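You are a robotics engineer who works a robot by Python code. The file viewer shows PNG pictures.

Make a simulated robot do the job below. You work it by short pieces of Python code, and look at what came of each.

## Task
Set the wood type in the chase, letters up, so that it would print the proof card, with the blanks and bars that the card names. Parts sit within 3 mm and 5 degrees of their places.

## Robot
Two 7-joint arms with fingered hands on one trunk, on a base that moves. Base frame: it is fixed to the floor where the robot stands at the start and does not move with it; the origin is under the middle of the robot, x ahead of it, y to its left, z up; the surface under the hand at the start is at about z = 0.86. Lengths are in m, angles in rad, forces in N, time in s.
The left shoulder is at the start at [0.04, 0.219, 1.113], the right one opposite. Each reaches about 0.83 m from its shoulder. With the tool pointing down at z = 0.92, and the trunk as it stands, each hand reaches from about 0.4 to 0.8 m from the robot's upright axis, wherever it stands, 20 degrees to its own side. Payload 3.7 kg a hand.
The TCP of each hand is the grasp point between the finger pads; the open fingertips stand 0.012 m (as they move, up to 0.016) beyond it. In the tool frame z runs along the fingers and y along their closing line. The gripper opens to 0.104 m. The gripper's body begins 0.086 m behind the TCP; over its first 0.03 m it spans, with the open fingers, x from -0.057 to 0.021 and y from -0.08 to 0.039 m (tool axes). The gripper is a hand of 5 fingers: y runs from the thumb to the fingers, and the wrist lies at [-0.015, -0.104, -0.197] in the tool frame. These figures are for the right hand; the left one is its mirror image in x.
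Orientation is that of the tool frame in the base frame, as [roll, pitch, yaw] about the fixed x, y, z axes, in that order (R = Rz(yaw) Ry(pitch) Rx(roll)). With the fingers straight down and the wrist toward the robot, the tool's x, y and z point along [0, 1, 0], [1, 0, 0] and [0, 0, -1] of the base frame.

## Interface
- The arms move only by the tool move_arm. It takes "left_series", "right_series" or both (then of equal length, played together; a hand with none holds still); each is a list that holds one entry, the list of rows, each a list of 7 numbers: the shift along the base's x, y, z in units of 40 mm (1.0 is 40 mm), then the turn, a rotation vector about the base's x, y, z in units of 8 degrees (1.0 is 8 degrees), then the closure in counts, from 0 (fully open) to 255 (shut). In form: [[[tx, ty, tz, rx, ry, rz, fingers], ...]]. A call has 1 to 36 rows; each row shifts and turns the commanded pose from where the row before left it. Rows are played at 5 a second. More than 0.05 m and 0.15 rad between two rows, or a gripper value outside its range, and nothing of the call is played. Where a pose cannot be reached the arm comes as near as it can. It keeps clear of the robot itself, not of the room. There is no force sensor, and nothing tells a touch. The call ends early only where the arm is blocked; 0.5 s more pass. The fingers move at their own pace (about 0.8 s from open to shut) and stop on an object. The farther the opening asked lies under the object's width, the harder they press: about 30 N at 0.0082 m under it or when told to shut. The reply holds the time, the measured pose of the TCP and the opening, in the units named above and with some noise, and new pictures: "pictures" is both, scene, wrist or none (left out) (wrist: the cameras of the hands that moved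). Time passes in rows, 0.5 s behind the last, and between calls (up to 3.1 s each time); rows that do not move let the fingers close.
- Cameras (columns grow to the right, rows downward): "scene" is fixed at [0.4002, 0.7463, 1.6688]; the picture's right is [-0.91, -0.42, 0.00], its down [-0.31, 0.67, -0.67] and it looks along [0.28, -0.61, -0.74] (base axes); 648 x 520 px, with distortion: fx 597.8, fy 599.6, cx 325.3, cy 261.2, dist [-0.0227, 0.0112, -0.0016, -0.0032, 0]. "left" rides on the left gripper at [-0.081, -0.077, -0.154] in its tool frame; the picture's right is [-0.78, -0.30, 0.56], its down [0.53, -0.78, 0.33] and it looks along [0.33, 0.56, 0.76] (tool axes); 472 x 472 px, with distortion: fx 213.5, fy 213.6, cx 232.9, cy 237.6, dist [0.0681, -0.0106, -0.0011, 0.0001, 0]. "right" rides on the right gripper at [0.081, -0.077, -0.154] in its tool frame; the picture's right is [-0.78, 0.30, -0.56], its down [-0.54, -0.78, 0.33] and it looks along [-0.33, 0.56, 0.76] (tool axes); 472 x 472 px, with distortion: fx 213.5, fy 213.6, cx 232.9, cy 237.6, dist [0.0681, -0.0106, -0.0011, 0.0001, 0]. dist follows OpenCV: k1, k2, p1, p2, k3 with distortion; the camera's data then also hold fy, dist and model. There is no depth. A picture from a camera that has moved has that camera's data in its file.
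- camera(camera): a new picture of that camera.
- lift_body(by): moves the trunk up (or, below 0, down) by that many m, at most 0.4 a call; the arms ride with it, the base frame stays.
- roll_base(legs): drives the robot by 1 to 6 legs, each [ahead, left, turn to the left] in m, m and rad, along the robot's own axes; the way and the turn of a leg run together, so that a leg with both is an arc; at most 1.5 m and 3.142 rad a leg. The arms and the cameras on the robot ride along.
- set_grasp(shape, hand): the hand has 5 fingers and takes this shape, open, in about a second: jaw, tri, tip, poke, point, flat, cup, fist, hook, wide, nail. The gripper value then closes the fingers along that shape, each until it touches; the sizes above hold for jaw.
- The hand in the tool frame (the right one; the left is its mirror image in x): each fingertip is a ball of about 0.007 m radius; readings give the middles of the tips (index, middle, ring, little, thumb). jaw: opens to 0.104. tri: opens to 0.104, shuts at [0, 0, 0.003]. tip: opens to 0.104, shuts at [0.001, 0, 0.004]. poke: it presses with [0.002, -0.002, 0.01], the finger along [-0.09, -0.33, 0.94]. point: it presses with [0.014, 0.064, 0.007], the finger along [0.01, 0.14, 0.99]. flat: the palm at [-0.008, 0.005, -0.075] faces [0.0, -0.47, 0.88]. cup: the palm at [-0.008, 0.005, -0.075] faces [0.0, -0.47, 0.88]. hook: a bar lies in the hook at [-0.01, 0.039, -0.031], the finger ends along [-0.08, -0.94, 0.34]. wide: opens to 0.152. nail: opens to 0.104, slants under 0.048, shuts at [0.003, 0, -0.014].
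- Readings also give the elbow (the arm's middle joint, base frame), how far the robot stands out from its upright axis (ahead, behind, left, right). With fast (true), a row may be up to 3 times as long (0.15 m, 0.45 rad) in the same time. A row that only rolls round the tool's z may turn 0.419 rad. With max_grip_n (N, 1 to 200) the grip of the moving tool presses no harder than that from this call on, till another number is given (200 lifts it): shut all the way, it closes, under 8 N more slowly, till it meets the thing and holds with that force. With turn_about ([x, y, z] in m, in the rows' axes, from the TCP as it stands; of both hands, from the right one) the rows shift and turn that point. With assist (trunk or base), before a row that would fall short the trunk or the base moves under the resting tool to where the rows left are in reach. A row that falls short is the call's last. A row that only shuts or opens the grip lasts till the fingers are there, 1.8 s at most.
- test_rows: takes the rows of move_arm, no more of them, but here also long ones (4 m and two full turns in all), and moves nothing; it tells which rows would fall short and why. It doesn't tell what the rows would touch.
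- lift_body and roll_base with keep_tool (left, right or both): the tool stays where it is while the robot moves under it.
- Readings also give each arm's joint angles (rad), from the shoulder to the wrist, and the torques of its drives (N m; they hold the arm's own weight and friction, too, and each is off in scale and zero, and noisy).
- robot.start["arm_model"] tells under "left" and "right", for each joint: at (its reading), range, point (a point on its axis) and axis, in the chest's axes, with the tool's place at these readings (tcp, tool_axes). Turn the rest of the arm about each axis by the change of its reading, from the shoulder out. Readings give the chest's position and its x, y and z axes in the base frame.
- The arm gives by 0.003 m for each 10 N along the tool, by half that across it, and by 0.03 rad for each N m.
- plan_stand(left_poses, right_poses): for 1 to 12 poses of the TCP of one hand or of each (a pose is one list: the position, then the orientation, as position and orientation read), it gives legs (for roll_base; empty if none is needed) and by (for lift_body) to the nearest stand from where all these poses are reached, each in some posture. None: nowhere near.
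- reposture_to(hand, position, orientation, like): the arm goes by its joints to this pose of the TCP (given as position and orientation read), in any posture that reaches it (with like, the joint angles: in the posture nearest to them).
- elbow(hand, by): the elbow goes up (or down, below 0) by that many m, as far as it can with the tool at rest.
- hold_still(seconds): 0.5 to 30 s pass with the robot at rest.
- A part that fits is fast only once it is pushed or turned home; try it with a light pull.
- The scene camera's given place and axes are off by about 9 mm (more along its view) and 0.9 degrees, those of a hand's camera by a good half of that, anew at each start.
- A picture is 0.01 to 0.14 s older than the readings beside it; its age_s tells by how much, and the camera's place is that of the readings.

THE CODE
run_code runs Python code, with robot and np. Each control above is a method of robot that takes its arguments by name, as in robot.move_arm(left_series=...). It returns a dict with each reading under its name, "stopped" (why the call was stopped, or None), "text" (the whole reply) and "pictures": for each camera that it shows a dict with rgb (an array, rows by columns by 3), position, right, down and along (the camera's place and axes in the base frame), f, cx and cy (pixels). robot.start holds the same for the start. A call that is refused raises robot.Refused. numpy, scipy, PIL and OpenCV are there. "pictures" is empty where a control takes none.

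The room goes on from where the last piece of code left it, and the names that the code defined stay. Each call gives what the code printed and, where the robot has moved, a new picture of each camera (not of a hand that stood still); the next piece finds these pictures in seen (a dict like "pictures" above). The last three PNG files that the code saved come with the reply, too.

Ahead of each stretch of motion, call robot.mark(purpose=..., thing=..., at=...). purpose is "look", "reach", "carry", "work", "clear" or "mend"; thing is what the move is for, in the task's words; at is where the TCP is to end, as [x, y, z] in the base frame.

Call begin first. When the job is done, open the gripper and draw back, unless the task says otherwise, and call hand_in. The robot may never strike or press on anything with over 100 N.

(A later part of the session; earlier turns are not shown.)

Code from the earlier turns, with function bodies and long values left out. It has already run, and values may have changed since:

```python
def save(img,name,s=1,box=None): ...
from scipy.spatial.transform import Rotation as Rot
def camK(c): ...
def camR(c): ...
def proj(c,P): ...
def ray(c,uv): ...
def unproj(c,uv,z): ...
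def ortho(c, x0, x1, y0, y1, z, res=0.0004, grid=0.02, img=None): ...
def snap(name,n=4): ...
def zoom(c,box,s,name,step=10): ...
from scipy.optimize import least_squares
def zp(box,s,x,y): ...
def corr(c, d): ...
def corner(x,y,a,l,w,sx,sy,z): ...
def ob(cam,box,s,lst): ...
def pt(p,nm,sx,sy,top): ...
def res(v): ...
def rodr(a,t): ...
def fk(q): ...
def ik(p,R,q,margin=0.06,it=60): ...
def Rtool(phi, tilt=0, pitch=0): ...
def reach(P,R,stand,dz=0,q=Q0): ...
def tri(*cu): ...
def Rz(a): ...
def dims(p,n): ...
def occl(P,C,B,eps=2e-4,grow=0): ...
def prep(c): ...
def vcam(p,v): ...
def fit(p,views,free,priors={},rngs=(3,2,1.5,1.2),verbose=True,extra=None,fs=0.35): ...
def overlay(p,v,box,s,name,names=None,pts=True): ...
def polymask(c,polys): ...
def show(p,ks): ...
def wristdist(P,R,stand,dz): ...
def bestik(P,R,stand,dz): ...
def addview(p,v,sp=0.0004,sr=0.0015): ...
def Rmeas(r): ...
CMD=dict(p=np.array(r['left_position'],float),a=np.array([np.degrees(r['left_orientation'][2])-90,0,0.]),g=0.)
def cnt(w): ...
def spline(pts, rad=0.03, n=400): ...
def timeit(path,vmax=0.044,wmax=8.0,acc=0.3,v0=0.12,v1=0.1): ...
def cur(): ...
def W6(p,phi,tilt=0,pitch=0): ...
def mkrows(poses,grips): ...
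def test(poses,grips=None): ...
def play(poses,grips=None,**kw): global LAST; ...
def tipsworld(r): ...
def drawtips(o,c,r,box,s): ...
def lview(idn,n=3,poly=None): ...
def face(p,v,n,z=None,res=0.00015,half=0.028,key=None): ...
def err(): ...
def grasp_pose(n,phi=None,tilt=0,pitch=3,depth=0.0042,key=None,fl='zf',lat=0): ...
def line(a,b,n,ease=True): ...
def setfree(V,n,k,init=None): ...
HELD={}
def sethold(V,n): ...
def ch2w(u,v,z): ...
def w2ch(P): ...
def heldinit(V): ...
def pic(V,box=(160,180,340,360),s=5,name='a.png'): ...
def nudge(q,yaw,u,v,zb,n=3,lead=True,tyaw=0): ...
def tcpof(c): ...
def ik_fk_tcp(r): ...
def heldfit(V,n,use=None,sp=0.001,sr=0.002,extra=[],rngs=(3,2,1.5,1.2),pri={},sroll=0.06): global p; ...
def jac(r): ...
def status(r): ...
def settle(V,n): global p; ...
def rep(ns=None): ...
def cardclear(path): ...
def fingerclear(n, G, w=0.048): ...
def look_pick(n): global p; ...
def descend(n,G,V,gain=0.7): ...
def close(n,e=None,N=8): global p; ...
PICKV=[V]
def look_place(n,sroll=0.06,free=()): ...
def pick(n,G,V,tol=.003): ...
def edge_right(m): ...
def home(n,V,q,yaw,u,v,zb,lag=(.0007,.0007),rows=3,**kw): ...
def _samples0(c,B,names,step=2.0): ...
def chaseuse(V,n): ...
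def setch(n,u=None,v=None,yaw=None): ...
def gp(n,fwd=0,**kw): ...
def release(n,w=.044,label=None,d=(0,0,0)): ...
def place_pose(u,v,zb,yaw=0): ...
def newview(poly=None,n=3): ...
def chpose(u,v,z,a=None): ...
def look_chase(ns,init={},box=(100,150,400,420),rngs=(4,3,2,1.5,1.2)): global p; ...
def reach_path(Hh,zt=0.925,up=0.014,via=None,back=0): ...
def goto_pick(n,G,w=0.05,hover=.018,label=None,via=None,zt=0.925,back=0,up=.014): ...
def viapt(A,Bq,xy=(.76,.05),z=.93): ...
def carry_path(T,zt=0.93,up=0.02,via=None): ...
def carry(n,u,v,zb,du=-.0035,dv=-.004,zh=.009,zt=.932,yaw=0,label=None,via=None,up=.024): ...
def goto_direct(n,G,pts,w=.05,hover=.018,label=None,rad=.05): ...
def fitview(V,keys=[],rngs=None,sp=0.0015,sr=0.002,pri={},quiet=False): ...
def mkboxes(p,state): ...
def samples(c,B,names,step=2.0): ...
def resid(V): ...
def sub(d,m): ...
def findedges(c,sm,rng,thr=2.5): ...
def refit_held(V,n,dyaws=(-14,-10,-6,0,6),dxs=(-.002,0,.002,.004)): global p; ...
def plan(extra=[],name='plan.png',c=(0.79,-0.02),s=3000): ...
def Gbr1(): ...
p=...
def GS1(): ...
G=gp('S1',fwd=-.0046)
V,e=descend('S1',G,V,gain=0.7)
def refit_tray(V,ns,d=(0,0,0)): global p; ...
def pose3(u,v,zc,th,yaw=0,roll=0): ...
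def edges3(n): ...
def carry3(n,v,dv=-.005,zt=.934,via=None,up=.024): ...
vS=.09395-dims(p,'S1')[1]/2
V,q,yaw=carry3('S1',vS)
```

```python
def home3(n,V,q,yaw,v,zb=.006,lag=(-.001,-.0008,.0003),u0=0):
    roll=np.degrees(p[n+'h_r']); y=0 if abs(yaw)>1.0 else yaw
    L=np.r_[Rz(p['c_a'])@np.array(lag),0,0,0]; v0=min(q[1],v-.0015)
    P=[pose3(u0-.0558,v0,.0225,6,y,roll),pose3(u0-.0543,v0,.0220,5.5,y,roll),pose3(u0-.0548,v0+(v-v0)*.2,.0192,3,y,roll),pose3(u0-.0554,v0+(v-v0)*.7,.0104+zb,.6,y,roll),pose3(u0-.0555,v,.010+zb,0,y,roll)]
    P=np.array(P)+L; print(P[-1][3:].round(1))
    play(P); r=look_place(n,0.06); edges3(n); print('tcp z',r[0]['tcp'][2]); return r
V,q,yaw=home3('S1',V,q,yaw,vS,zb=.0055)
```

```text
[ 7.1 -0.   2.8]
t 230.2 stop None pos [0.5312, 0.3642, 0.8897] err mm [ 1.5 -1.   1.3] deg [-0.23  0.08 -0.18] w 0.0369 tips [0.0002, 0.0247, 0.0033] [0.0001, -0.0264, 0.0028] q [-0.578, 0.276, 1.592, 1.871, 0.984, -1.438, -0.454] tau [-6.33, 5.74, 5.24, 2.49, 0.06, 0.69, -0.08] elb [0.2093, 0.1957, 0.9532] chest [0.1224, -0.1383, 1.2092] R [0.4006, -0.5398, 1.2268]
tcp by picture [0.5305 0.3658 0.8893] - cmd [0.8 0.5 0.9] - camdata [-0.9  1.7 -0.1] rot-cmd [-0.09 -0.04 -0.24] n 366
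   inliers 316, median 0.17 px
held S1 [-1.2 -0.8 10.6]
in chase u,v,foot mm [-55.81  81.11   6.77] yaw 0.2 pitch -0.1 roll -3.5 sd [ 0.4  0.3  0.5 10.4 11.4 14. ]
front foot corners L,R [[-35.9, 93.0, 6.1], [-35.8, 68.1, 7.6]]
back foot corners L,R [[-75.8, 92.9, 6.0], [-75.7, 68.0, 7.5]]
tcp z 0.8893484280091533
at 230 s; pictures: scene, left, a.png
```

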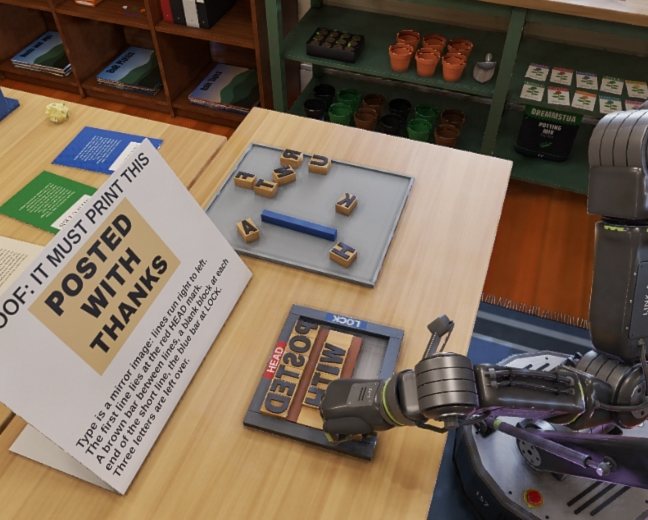

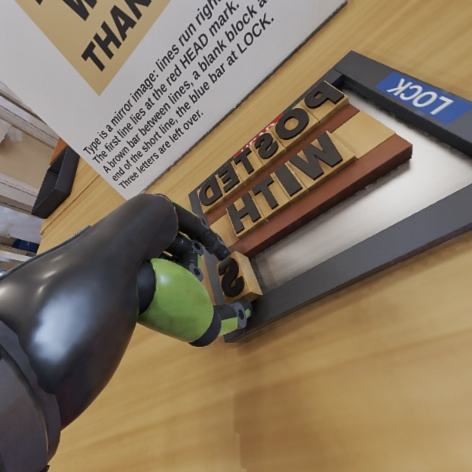

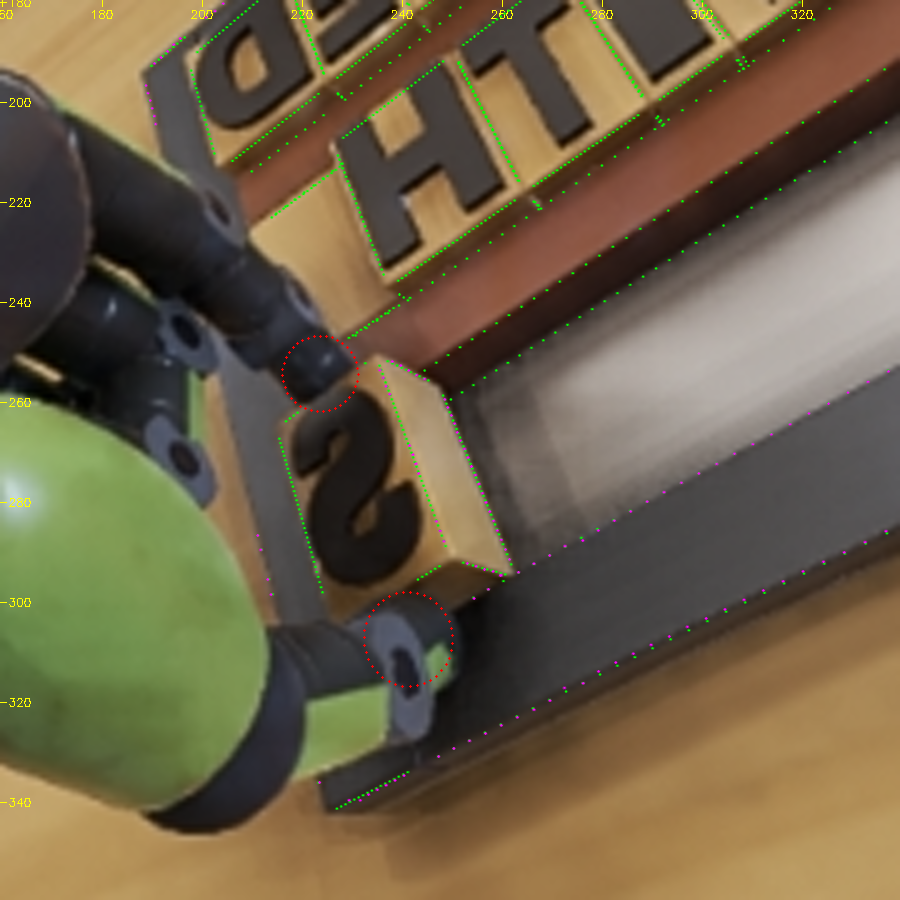

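```python
V=release('S1',w=.044,d=(0,.0005,.0008))
G=gp('K'); print(G,fingerclear('K',G))
```

```text
t 230.7 stop None pos [0.5291, 0.3636, 0.8892] err mm [-0.5 -2.1 -0. ] deg [-0.24  0.14 -0.12] w 0.0369 tips [0.0002, 0.0247, 0.0033] [0.0001, -0.0264, 0.0028] q [-0.578, 0.279, 1.592, 1.871, 0.984, -1.442, -0.452] tau [-6.33, 7.08, 4.85, 3.07, -0.01, 0.69, 0.05] elb [0.2082, 0.1977, 0.9527] chest [0.1227, -0.1379, 1.2092] R [0.4009, -0.5394, 1.2268]
t 231.6 stop None pos [0.5292, 0.3639, 0.8891] err mm [-0.4 -1.8 -0.1] deg [-0.18  0.14 -0.06] w 0.0428 tips [0.0, 0.0263, 0.0028] [0.0005, -0.0293, 0.0029] q [-0.578, 0.279, 1.592, 1.871, 0.984, -1.442, -0.45] tau [-5.55, 6.84, 5.25, 3.46, 0.17, 0.74, 0.05] elb [0.2089, 0.1983, 0.9535] chest [0.1231, -0.1392, 1.2089] R [0.401, -0.5393, 1.2269]
tcp by picture [0.5307 0.3668 0.8893] - cmd [1.1 1.  0.1] - camdata [1.  1.2 0.5] rot-cmd [-0.19  0.16 -0.2 ] n 364
   inliers 312, median 0.17 px
S1 u -55.3 (-35.4..-75.2) v 81.1 (93.5..68.6) yaw -0.3
[ 7.19239307e-01 -7.27926272e-02  8.86497193e-01 -9.51032405e+01
  0.00000000e+00  3.00000000e+00] [(0.0847, 'U'), (0.0407, 'blue')]
at 232 s; pictures: scene, left, a.png
```

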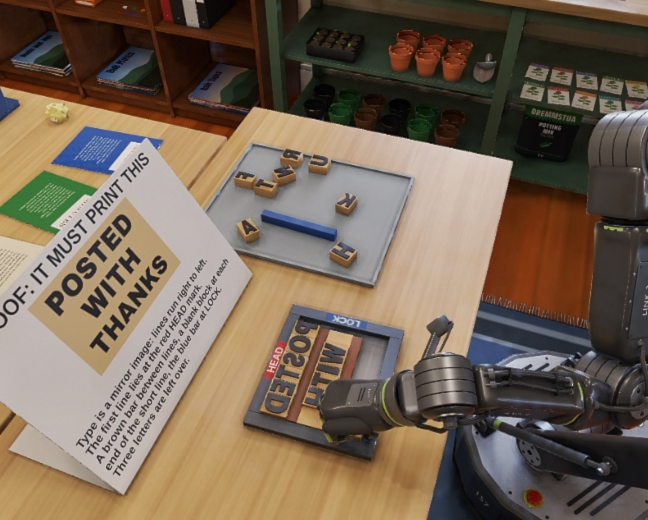

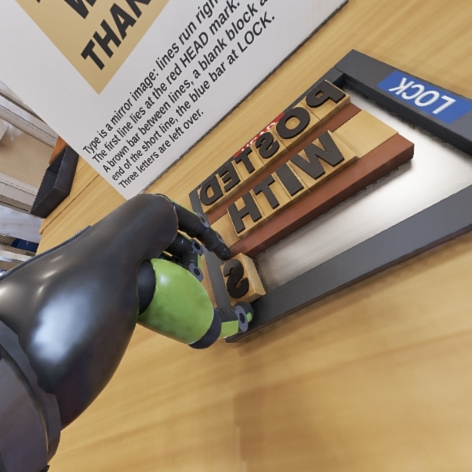

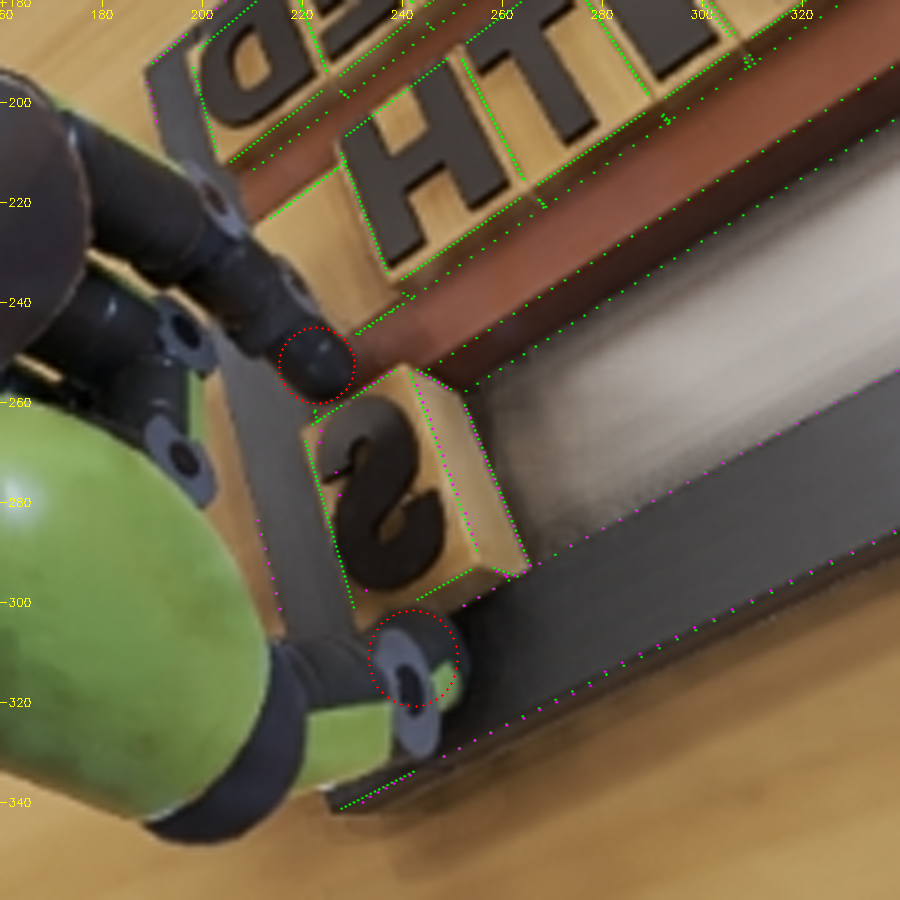

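```python
G=gp('K',depth=.0017)
V=goto_pick('K',G,w=.05,up=.014,zt=.925)
```

```text
17 card (0.153, 16, 14) every row is in reach
t 236.2 stop None pos [0.7191, -0.0748, 0.906] err mm [-0.1 -2.   1.2] deg [ 0.17  0.16 -0.17] w 0.0492 tips [0.0, 0.0315, 0.003] [0.0002, -0.0332, 0.0032] q [0.335, 0.834, 0.075, 1.496, 1.424, -1.587, -1.045] tau [8.59, 7.77, 6.11, 2.34, 0.41, 0.34, 0.04] elb [0.4907, 0.1602, 1.0088] chest [0.1269, -0.1399, 1.2065] R [0.4019, -0.5391, 1.2232]
tcp by picture [ 0.7189 -0.0728  0.9049] - cmd [-0.3  0.   0.1] - camdata [-0.1 -0.2  1. ] rot-cmd [ 0.26  0.18 -0.07] n 470
   inliers 434, median 0.22 px
K moved by fit [ 0.3 -0.2  0.2]
at 236 s; pictures: scene, right, left, a.png
```

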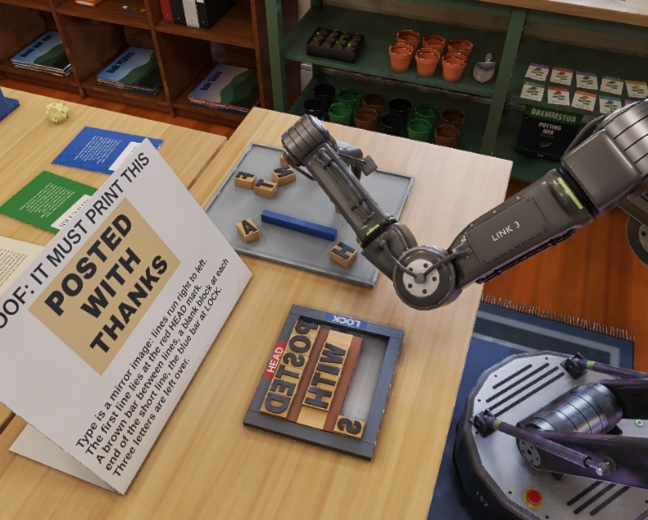

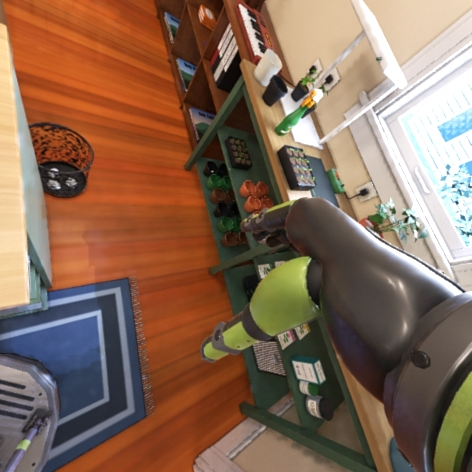

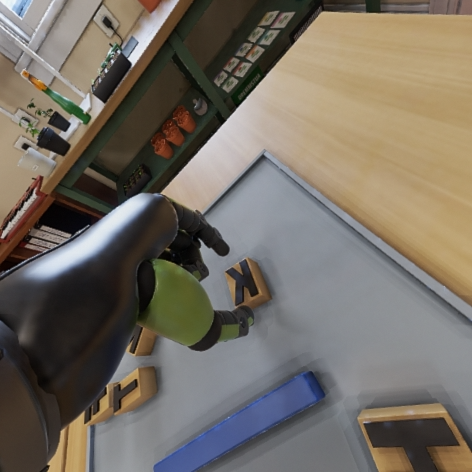

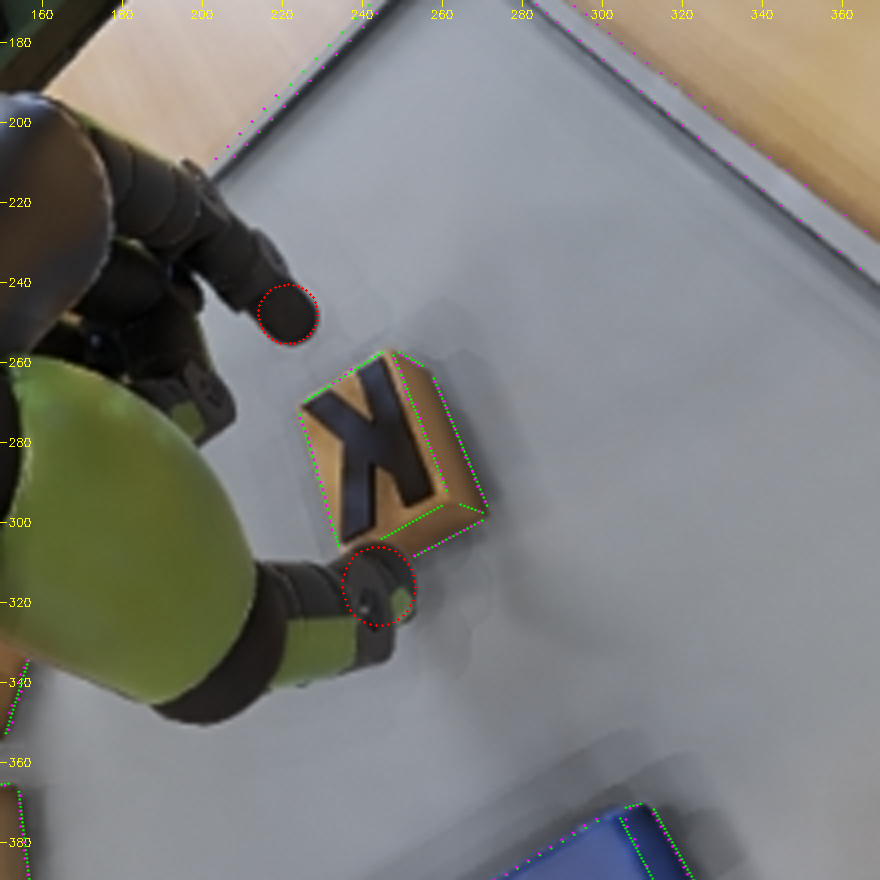

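```python
G=gp('K',depth=.0017); V=pick('K',G,V)
import shutil; shutil.copy('a.png','b.png')
def vnext(prev,n): return edge_right(prev)-dims(p,n)[1]/2
vK=vnext('S1','K'); print(vK)
V,q,yaw=carry3('K',vK)
```

```text
t 237.1 stop None pos [0.7217, -0.0722, 0.8857] err mm [ 2.   0.8 -1. ] deg [ 0.24  0.27 -0.22] w 0.0492 tips [0.0, 0.0315, 0.003] [0.0002, -0.0332, 0.0032] q [0.316, 0.819, 0.068, 1.461, 1.412, -1.559, -1.087] tau [7.32, 7.98, 6.37, 3.16, 0.48, 0.41, -0.02] elb [0.4872, 0.1581, 1.005] chest [0.127, -0.14, 1.2065] R [0.402, -0.5392, 1.2232]
tcp by picture [ 0.7208 -0.0712  0.8862] - cmd [ 1.   1.8 -0.5] - camdata [ 1.4 -0.6 -0.3] rot-cmd [ 0.34  0.29 -0.23] n 514
   inliers 453, median 0.21 px
off the grasp pose (tool x,y; up) mm [ 1.1 -1.9 -0.6]
t 238.2 stop None pos [0.7216, -0.0723, 0.8858] err mm [ 1.9  0.7 -0.9] deg [ 0.24  0.27 -0.22] w 0.0382 tips [0.0002, 0.0253, 0.0039] [0.0001, -0.0262, 0.0033] q [0.316, 0.819, 0.068, 1.463, 1.41, -1.559, -1.087] tau [7.73, 8.7, 6.28, 2.64, 0.56, 0.44, -0.01] elb [0.4872, 0.1581, 1.005] chest [0.127, -0.14, 1.2065] R [0.402, -0.5391, 1.2232]
tcp by picture [ 0.7205 -0.0712  0.8862] - cmd [ 0.8  1.8 -0.5] - camdata [ 1.4 -0.6 -0.5] rot-cmd [ 0.35  0.26 -0.26] n 424
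   inliers 381, median 0.22 px
held K [-1.3 -0.1 11.1]
yaw to hand -0.1
0.05403857289343294
17 card (0.15, 0, 14) every row is in reach [ 7.3 -0.3 -3.3]
t 242.1 stop None pos [0.5317, 0.3339, 0.9015] err mm [-0.5  0.2  3.9] deg [-0.12  0.18  0.04] w 0.0373 tips [0.0002, 0.0249, 0.0027] [0.0, -0.0247, 0.0032] q [-0.606, 0.323, 1.527, 1.967, 0.934, -1.562, -0.283] tau [-5.08, 7.33, 5.15, 3.61, 0.02, 0.59, -0.03] elb [0.2122, 0.2134, 0.9605] chest [0.1239, -0.1372, 1.2086] R [0.4017, -0.5398, 1.2276]
tcp by picture [0.5323 0.3361 0.9013] - cmd [0.1 2.4 3.7] - camdata [-0.1  1.6 -0.2] rot-cmd [-0.02  0.29 -0.28] n 372
   inliers 315, median 0.18 px
held K [-0.7 -0.1 11.1]
in chase u,v,foot mm [-58.39  51.94  18.25] yaw -0.9 pitch 6.3 roll -0.4 sd [ 0.3  0.3  0.5 10.9 11.6 38.3]
front foot corners L,R [[-39.5, 66.1, 16.0], [-39.9, 37.0, 16.2]]
back foot corners L,R [[-79.1, 66.8, 20.4], [-79.5, 37.7, 20.6]]
at 242 s; pictures: scene, right, left, b.png, a.png
```

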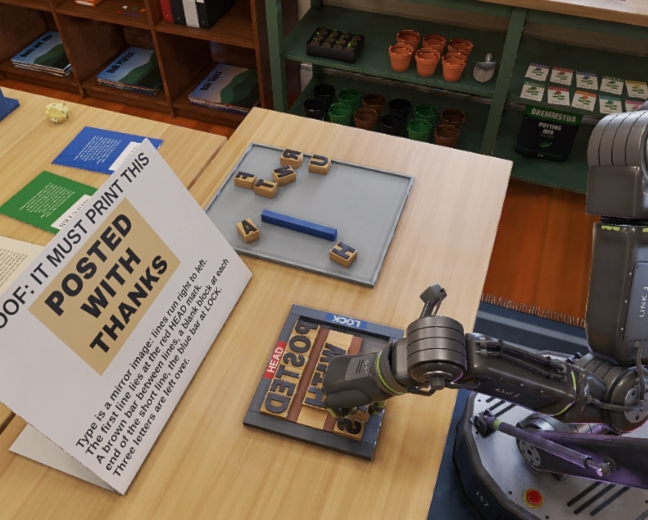

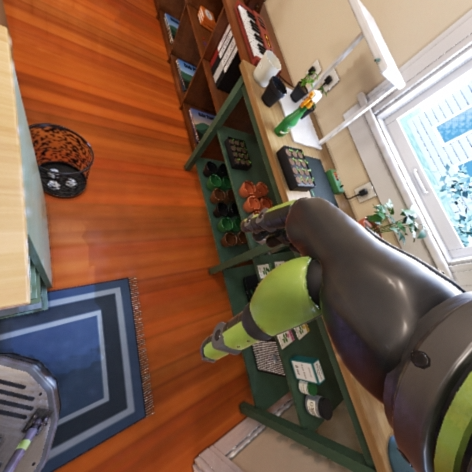

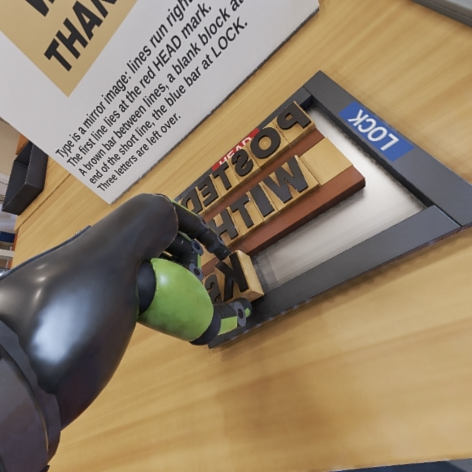

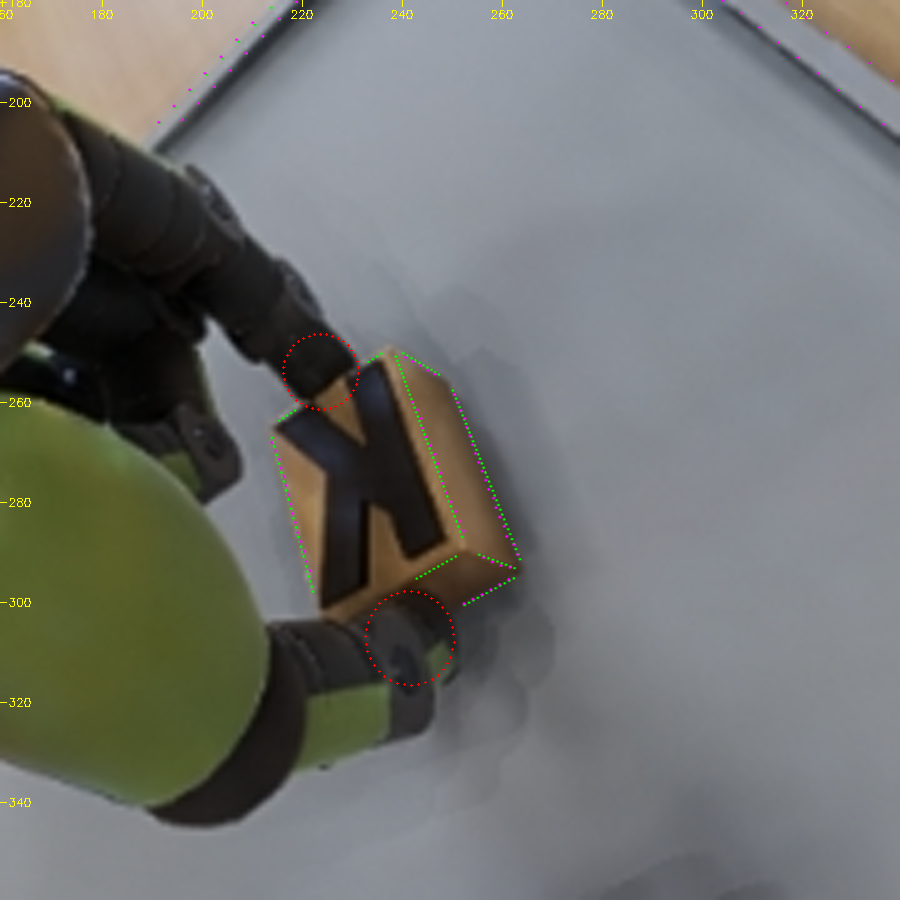

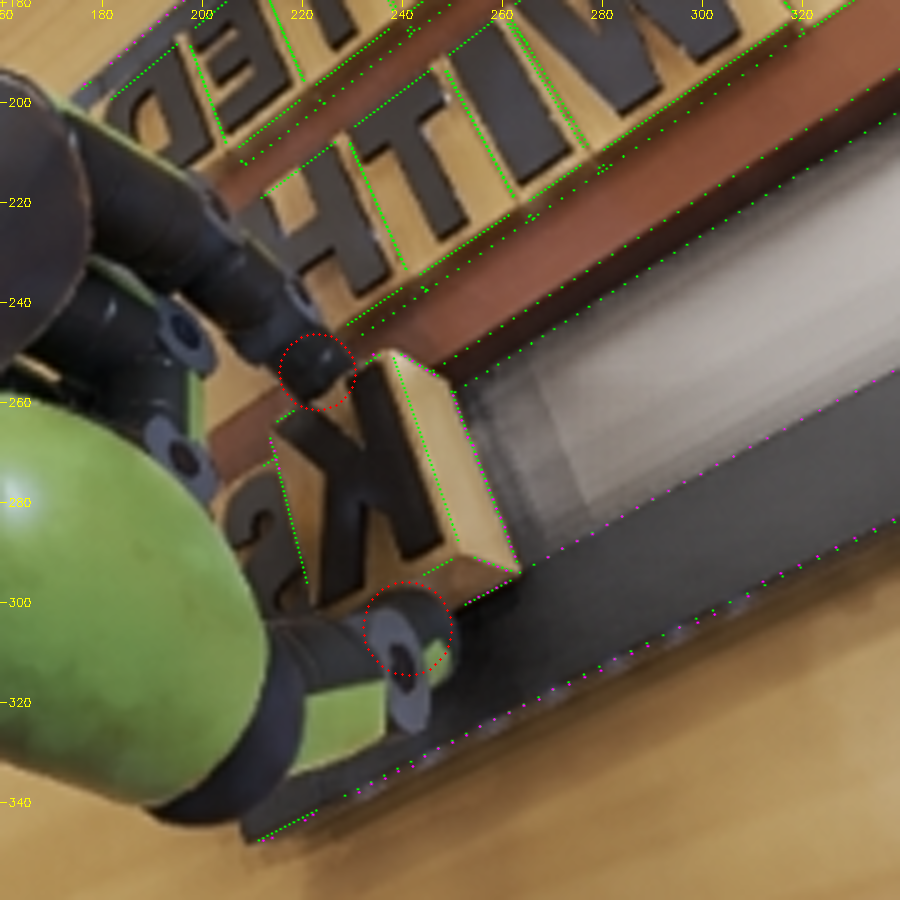

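```python
def home3(n,V,q,yaw,v,zb=.007,lag=(-.001,-.0006,.0),u0=0):
    roll=np.degrees(p[n+'h_r']); y=-.3 if abs(yaw+.3)>1.0 else yaw
    ez=V['tcp'][2]-CMD['p'][2]; dz=-np.clip(ez*.4,0,.0015)
    L=np.r_[Rz(p['c_a'])@np.array(lag),0,0,0]; v0=min(q[1],v-.002)
    P=[pose3(u0-.0564,v0,.0222+dz,6,y,roll),pose3(u0-.0545,v0,.0218+dz,5.5,y,roll),pose3(u0-.0549,v0+(v-v0)*.2,.0194+dz/2,3,y,roll),pose3(u0-.0554,v0+(v-v0)*.7,.0104+zb,.6,y,roll),pose3(u0-.0555,v,.010+zb,0,y,roll)]
    P=np.array(P)+L; print(P[-1][3:].round(1))
    play(P); r=look_place(n,0.06); edges3(n); print('tcp z',r[0]['tcp'][2]); return r
V,q,yaw=home3('K',V,q,yaw,vK+.0004)
```

```text
[ 7.  -0.3  2.7]
t 244.3 stop None pos [0.5331, 0.3391, 0.8905] err mm [0.3 1.  0.4] deg [-0.04  0.32 -0.16] w 0.0372 tips [-0.0001, 0.025, 0.0028] [-0.0011, -0.0265, 0.003] q [-0.574, 0.248, 1.55, 1.963, 0.958, -1.452, -0.379] tau [-5.09, 6.23, 5.5, 3.03, -0.16, 0.97, -0.06] elb [0.2028, 0.1918, 0.9478] chest [0.1236, -0.1376, 1.2086] R [0.4014, -0.5403, 1.2275]
tcp by picture [0.5333 0.3399 0.891 ] - cmd [0.6 1.8 0.9] - camdata [ 0.2  2.3 -0.8] rot-cmd [-0.    0.39 -0.3 ] n 372
   inliers 326, median 0.18 px
held K [-1.5 -0.1 11.1]
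in chase u,v,foot mm [-55.84  54.74   7.92] yaw -0.4 pitch 0.4 roll -2.6 sd [ 0.4  0.3  0.5 10.6 11.5 26.4]
front foot corners L,R [[-35.9, 68.7, 7.2], [-36.1, 39.6, 8.5]]
back foot corners L,R [[-75.7, 69.0, 7.4], [-75.9, 39.9, 8.7]]
tcp z 0.8909961809480086
at 244 s; pictures: scene, left, a.png
```

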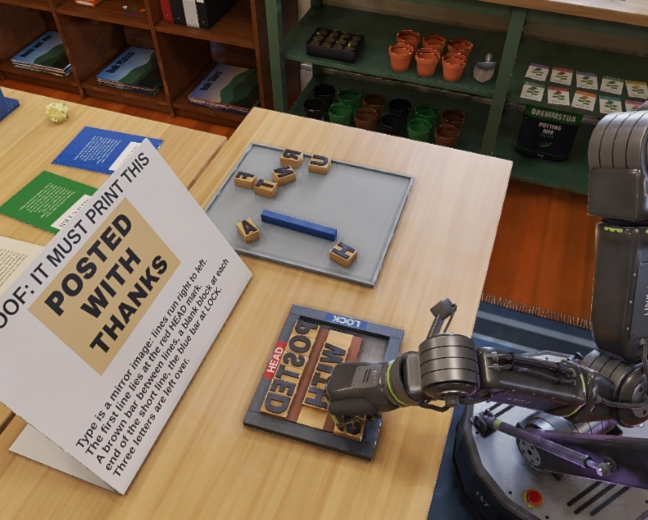

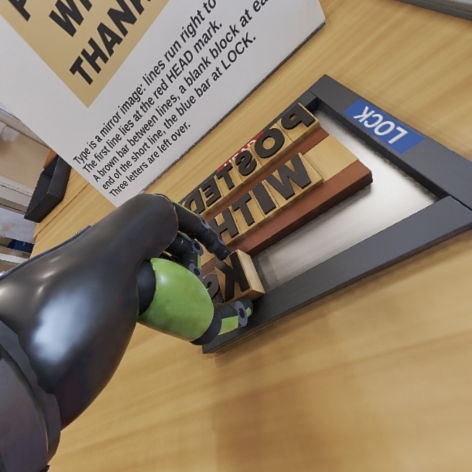

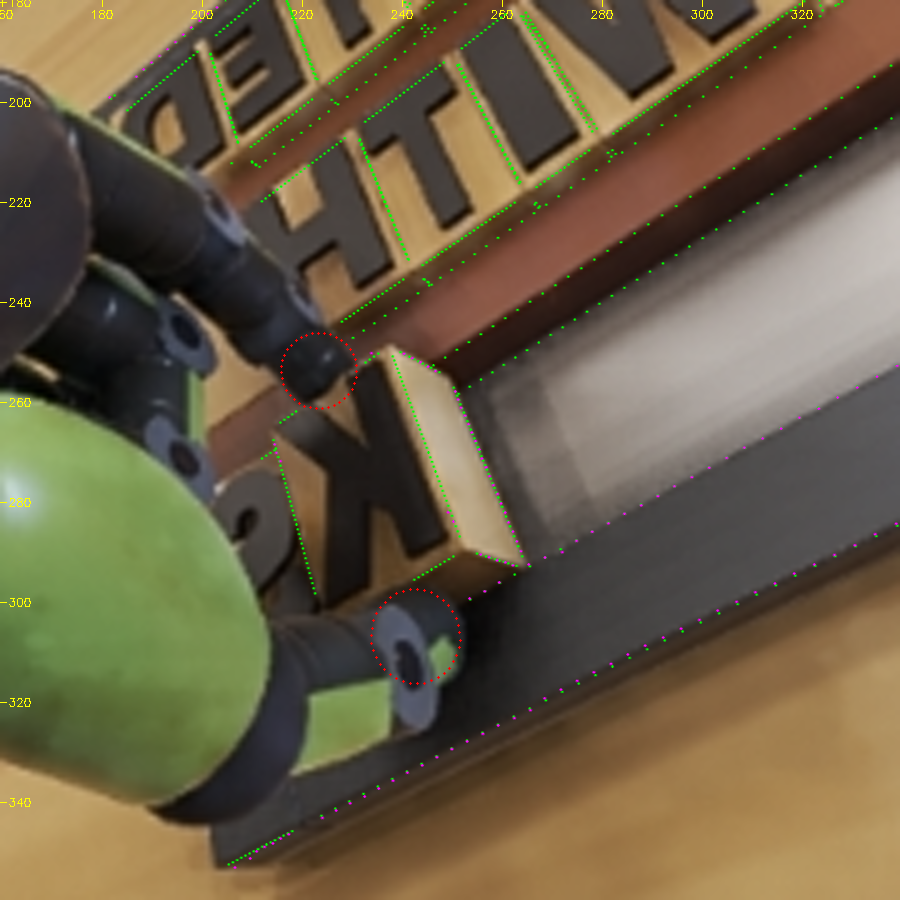

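```python
V=release('K',w=.0435)
for phi in (np.degrees(p['N_a']),):
    G=gp('N',phi=phi,depth=.0017); print(G,fingerclear('N',G,.046))
    R=Rtool(*G[3:]); w=.046
    plan([(G[:3]+R@[0,w/2+.0075,.004],.008),(G[:3]+R@[0,-w/2-.0095,.003],.009)],c=(.84,-.05))
```

```text
t 245.4 stop None pos [0.5334, 0.3387, 0.8902] err mm [0.6 0.6 0.1] deg [-0.04  0.32 -0.16] w 0.043 tips [-0.0005, 0.0279, 0.0052] [-0.0014, -0.0296, 0.0024] q [-0.572, 0.246, 1.548, 1.965, 0.956, -1.452, -0.377] tau [-5.26, 5.89, 5.19, 3.62, 0.17, 0.77, 0.05] elb [0.2028, 0.1918, 0.9478] chest [0.1238, -0.1373, 1.2086] R [0.4016, -0.54, 1.2275]
tcp by picture [0.5336 0.3395 0.8907] - cmd [0.8 1.4 0.7] - camdata [ 0.1  2.3 -0.7] rot-cmd [ 0.04  0.36 -0.24] n 372
   inliers 328, median 0.16 px
K u -55.6 (-35.7..-75.5) v 54.4 (68.9..39.8) yaw -0.7
[ 0.87103839 -0.1008432   0.88679719 50.88129716  0.          3.        ] [(0.0083, 'T1'), (0.013900000000000001, 'R')]
at 245 s; pictures: scene, left, a.png, plan.png
```

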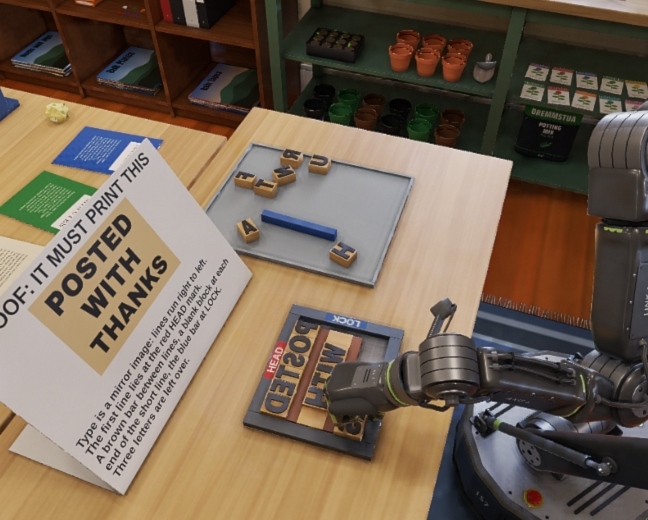

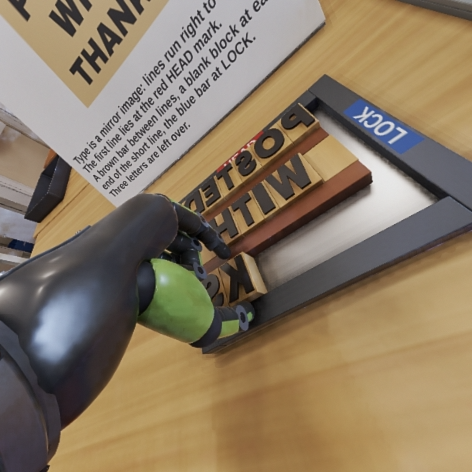

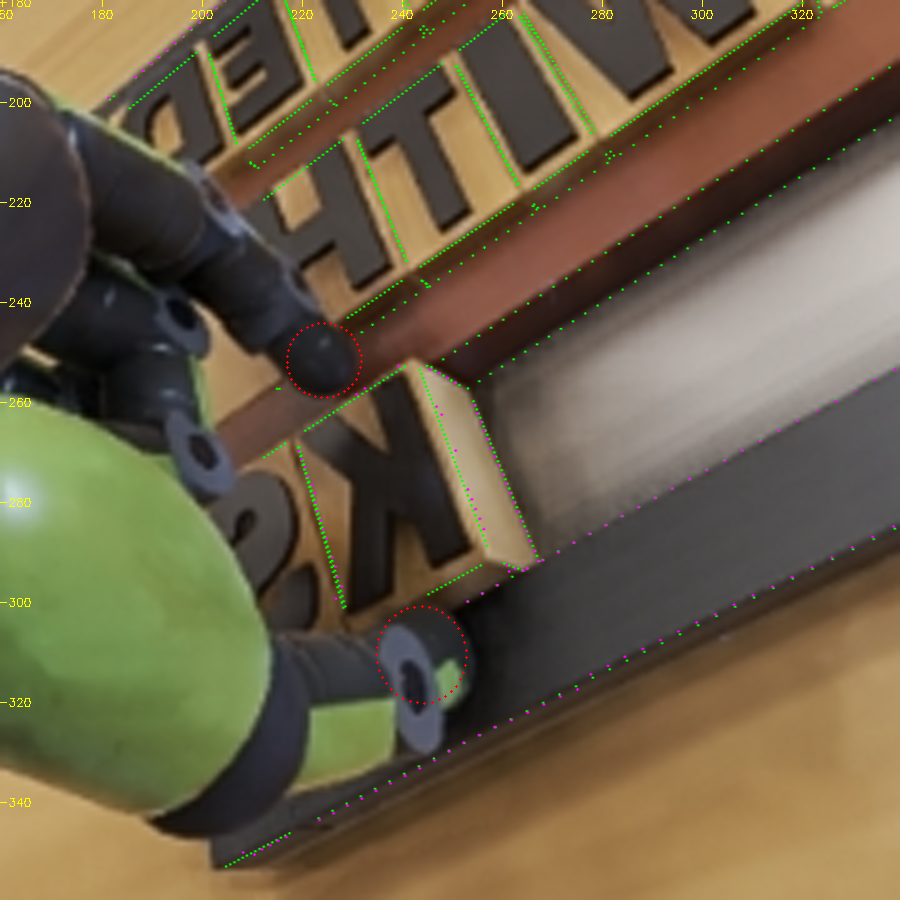

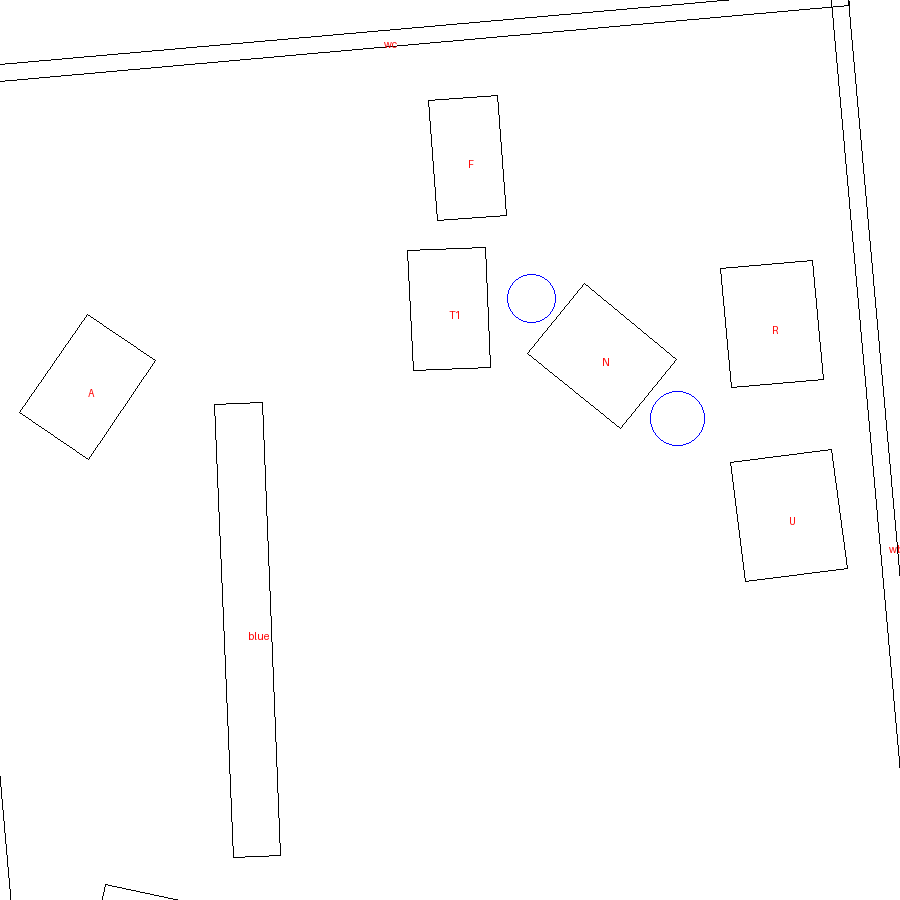

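```python
G=gp('N',depth=.0017)
V=goto_pick('N',G,w=.049,up=.014,zt=.925)
```

```text
17 card (0.089, 9, 0) every row is in reach
t 250.1 stop None pos [0.8721, -0.1022, 0.9028] err mm [ 1.1 -1.4 -2. ] deg [-0.31  0.33 -0.11] w 0.0478 tips [0.0006, 0.0309, 0.0041] [-0.0001, -0.0322, 0.0029] q [0.859, 0.253, 0.024, 1.019, -0.522, -1.672, 1.192] tau [14.47, 2.57, 1.4, 4.5, -0.8, 0.36, 0.02] elb [0.5297, -0.0589, 1.0187] chest [0.1263, -0.141, 1.2088] R [0.4022, -0.5411, 1.2232]
tcp by picture [ 0.8731 -0.1019  0.904 ] - cmd [ 2.  -1.1 -0.8] - camdata [ 0.8 -0.2 -0.4] rot-cmd [-0.25  0.17 -0.02] n 521
   inliers 453, median 0.23 px
N moved by fit [-0.2  0.2  0.1]
at 250 s; pictures: scene, right, left, a.png
```

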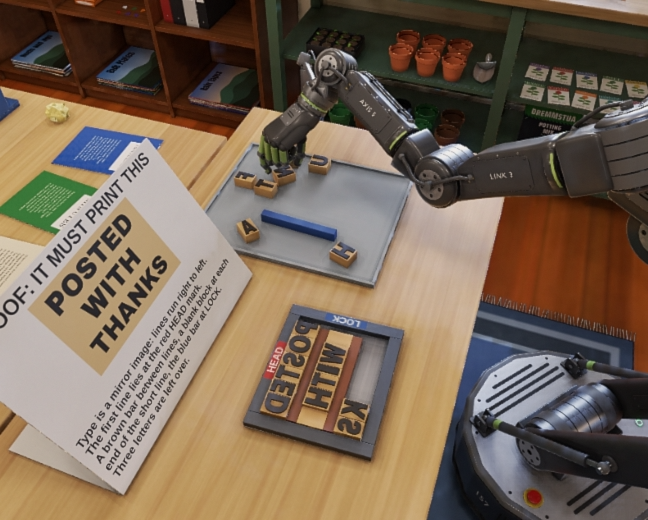

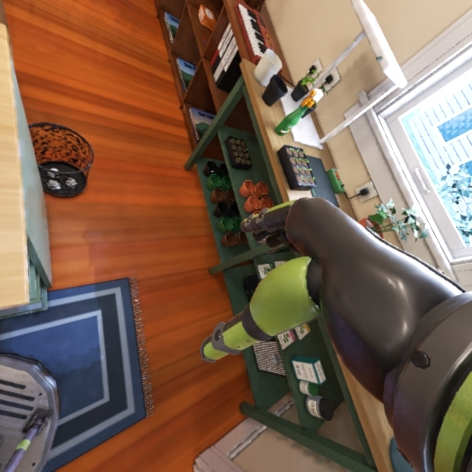

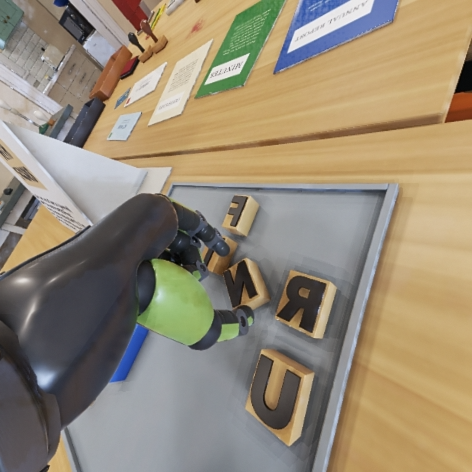

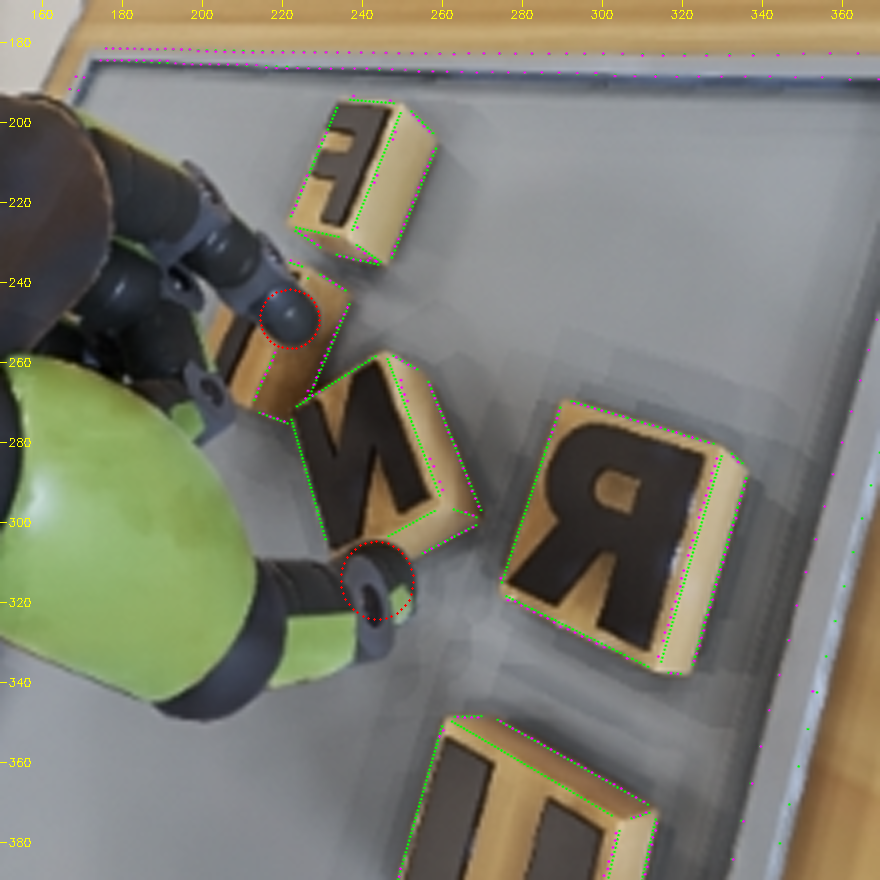

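```python
G=gp('N',depth=.0017); V=pick('N',G,V); shutil.copy('a.png','b.png')
vN=vnext('K','N'); print(vN)
V,q,yaw=carry3('N',vN,dv=-.0055)
```

```text
t 250.9 stop None pos [0.8699, -0.1002, 0.8881] err mm [ 0.5 -0.3  0.8] deg [-0.31  0.33 -0.22] w 0.0478 tips [0.0006, 0.0309, 0.0041] [-0.0001, -0.0322, 0.0029] q [0.833, 0.248, 0.03, 1.011, -0.522, -1.644, 1.213] tau [13.62, 2.1, 1.19, 4.26, -0.92, 0.41, 0.03] elb [0.5229, -0.0557, 1.0104] chest [0.1264, -0.141, 1.2088] R [0.4022, -0.541, 1.2232]
tcp by picture [ 0.8707 -0.1007  0.8875] - cmd [ 1.3 -0.8  0.2] - camdata [ 1.2 -0.7  0.6] rot-cmd [-0.32  0.21 -0.17] n 513
   inliers 442, median 0.18 px
off the grasp pose (tool x,y; up) mm [ 0.1 -0.1  0.7]
t 252.2 stop None pos [0.87, -0.1002, 0.8881] err mm [ 0.6 -0.3  0.8] deg [-0.31  0.33 -0.22] w 0.0361 tips [-0.0002, 0.0246, 0.004] [-0.0003, -0.0251, 0.0035] q [0.833, 0.248, 0.03, 1.011, -0.522, -1.644, 1.213] tau [13.67, 2.55, 1.4, 5.42, -0.88, 0.33, 0.04] elb [0.5229, -0.0557, 1.0104] chest [0.1264, -0.141, 1.2088] R [0.4023, -0.5411, 1.2231]
tcp by picture [ 0.8708 -0.1007  0.8875] - cmd [ 1.4 -0.8  0.2] - camdata [ 1.2 -0.9  0.5] rot-cmd [-0.29  0.22 -0.16] n 481
   inliers 408, median 0.19 px
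held N [-0.   0.3 12.4]
yaw to hand 0.3
0.02485458693623297
17 card (0.1, 7, 0) every row is in reach [ 7.  -0.1 -3.4]
t 256.9 stop None pos [0.5368, 0.3019, 0.9007] err mm [ 0.9 -1.1  1.8] deg [-0.15  0.26  0.12] w 0.0359 tips [-0.0002, 0.0246, 0.004] [0.0013, -0.0252, 0.0032] q [-0.485, 0.279, 1.503, 2.068, 0.831, -1.649, -0.274] tau [-3.7, 6.69, 4.71, 3.38, -0.05, 0.8, 0.0] elb [0.2285, 0.186, 0.9392] chest [0.1244, -0.1382, 1.2086] R [0.402, -0.5395, 1.2283]
tcp by picture [0.5372 0.3036 0.9002] - cmd [1.3 0.7 1.3] - camdata [ 1.3 -0.3  0. ] rot-cmd [0.06 0.32 0.01] n 406
   inliers 350, median 0.23 px
held N [-0.2  0.  12.4]
in chase u,v,foot mm [-57.76  19.69  15.82] yaw -0.8 pitch 6.3 roll -0.4 sd [ 0.3  0.3  0.5 11.3 11.7 39.7]
front foot corners L,R [[-38.9, 34.3, 13.6], [-39.3, 4.4, 13.8]]
back foot corners L,R [[-78.5, 34.9, 17.9], [-78.8, 5.0, 18.2]]
at 257 s; pictures: scene, right, left, b.png, a.png
```

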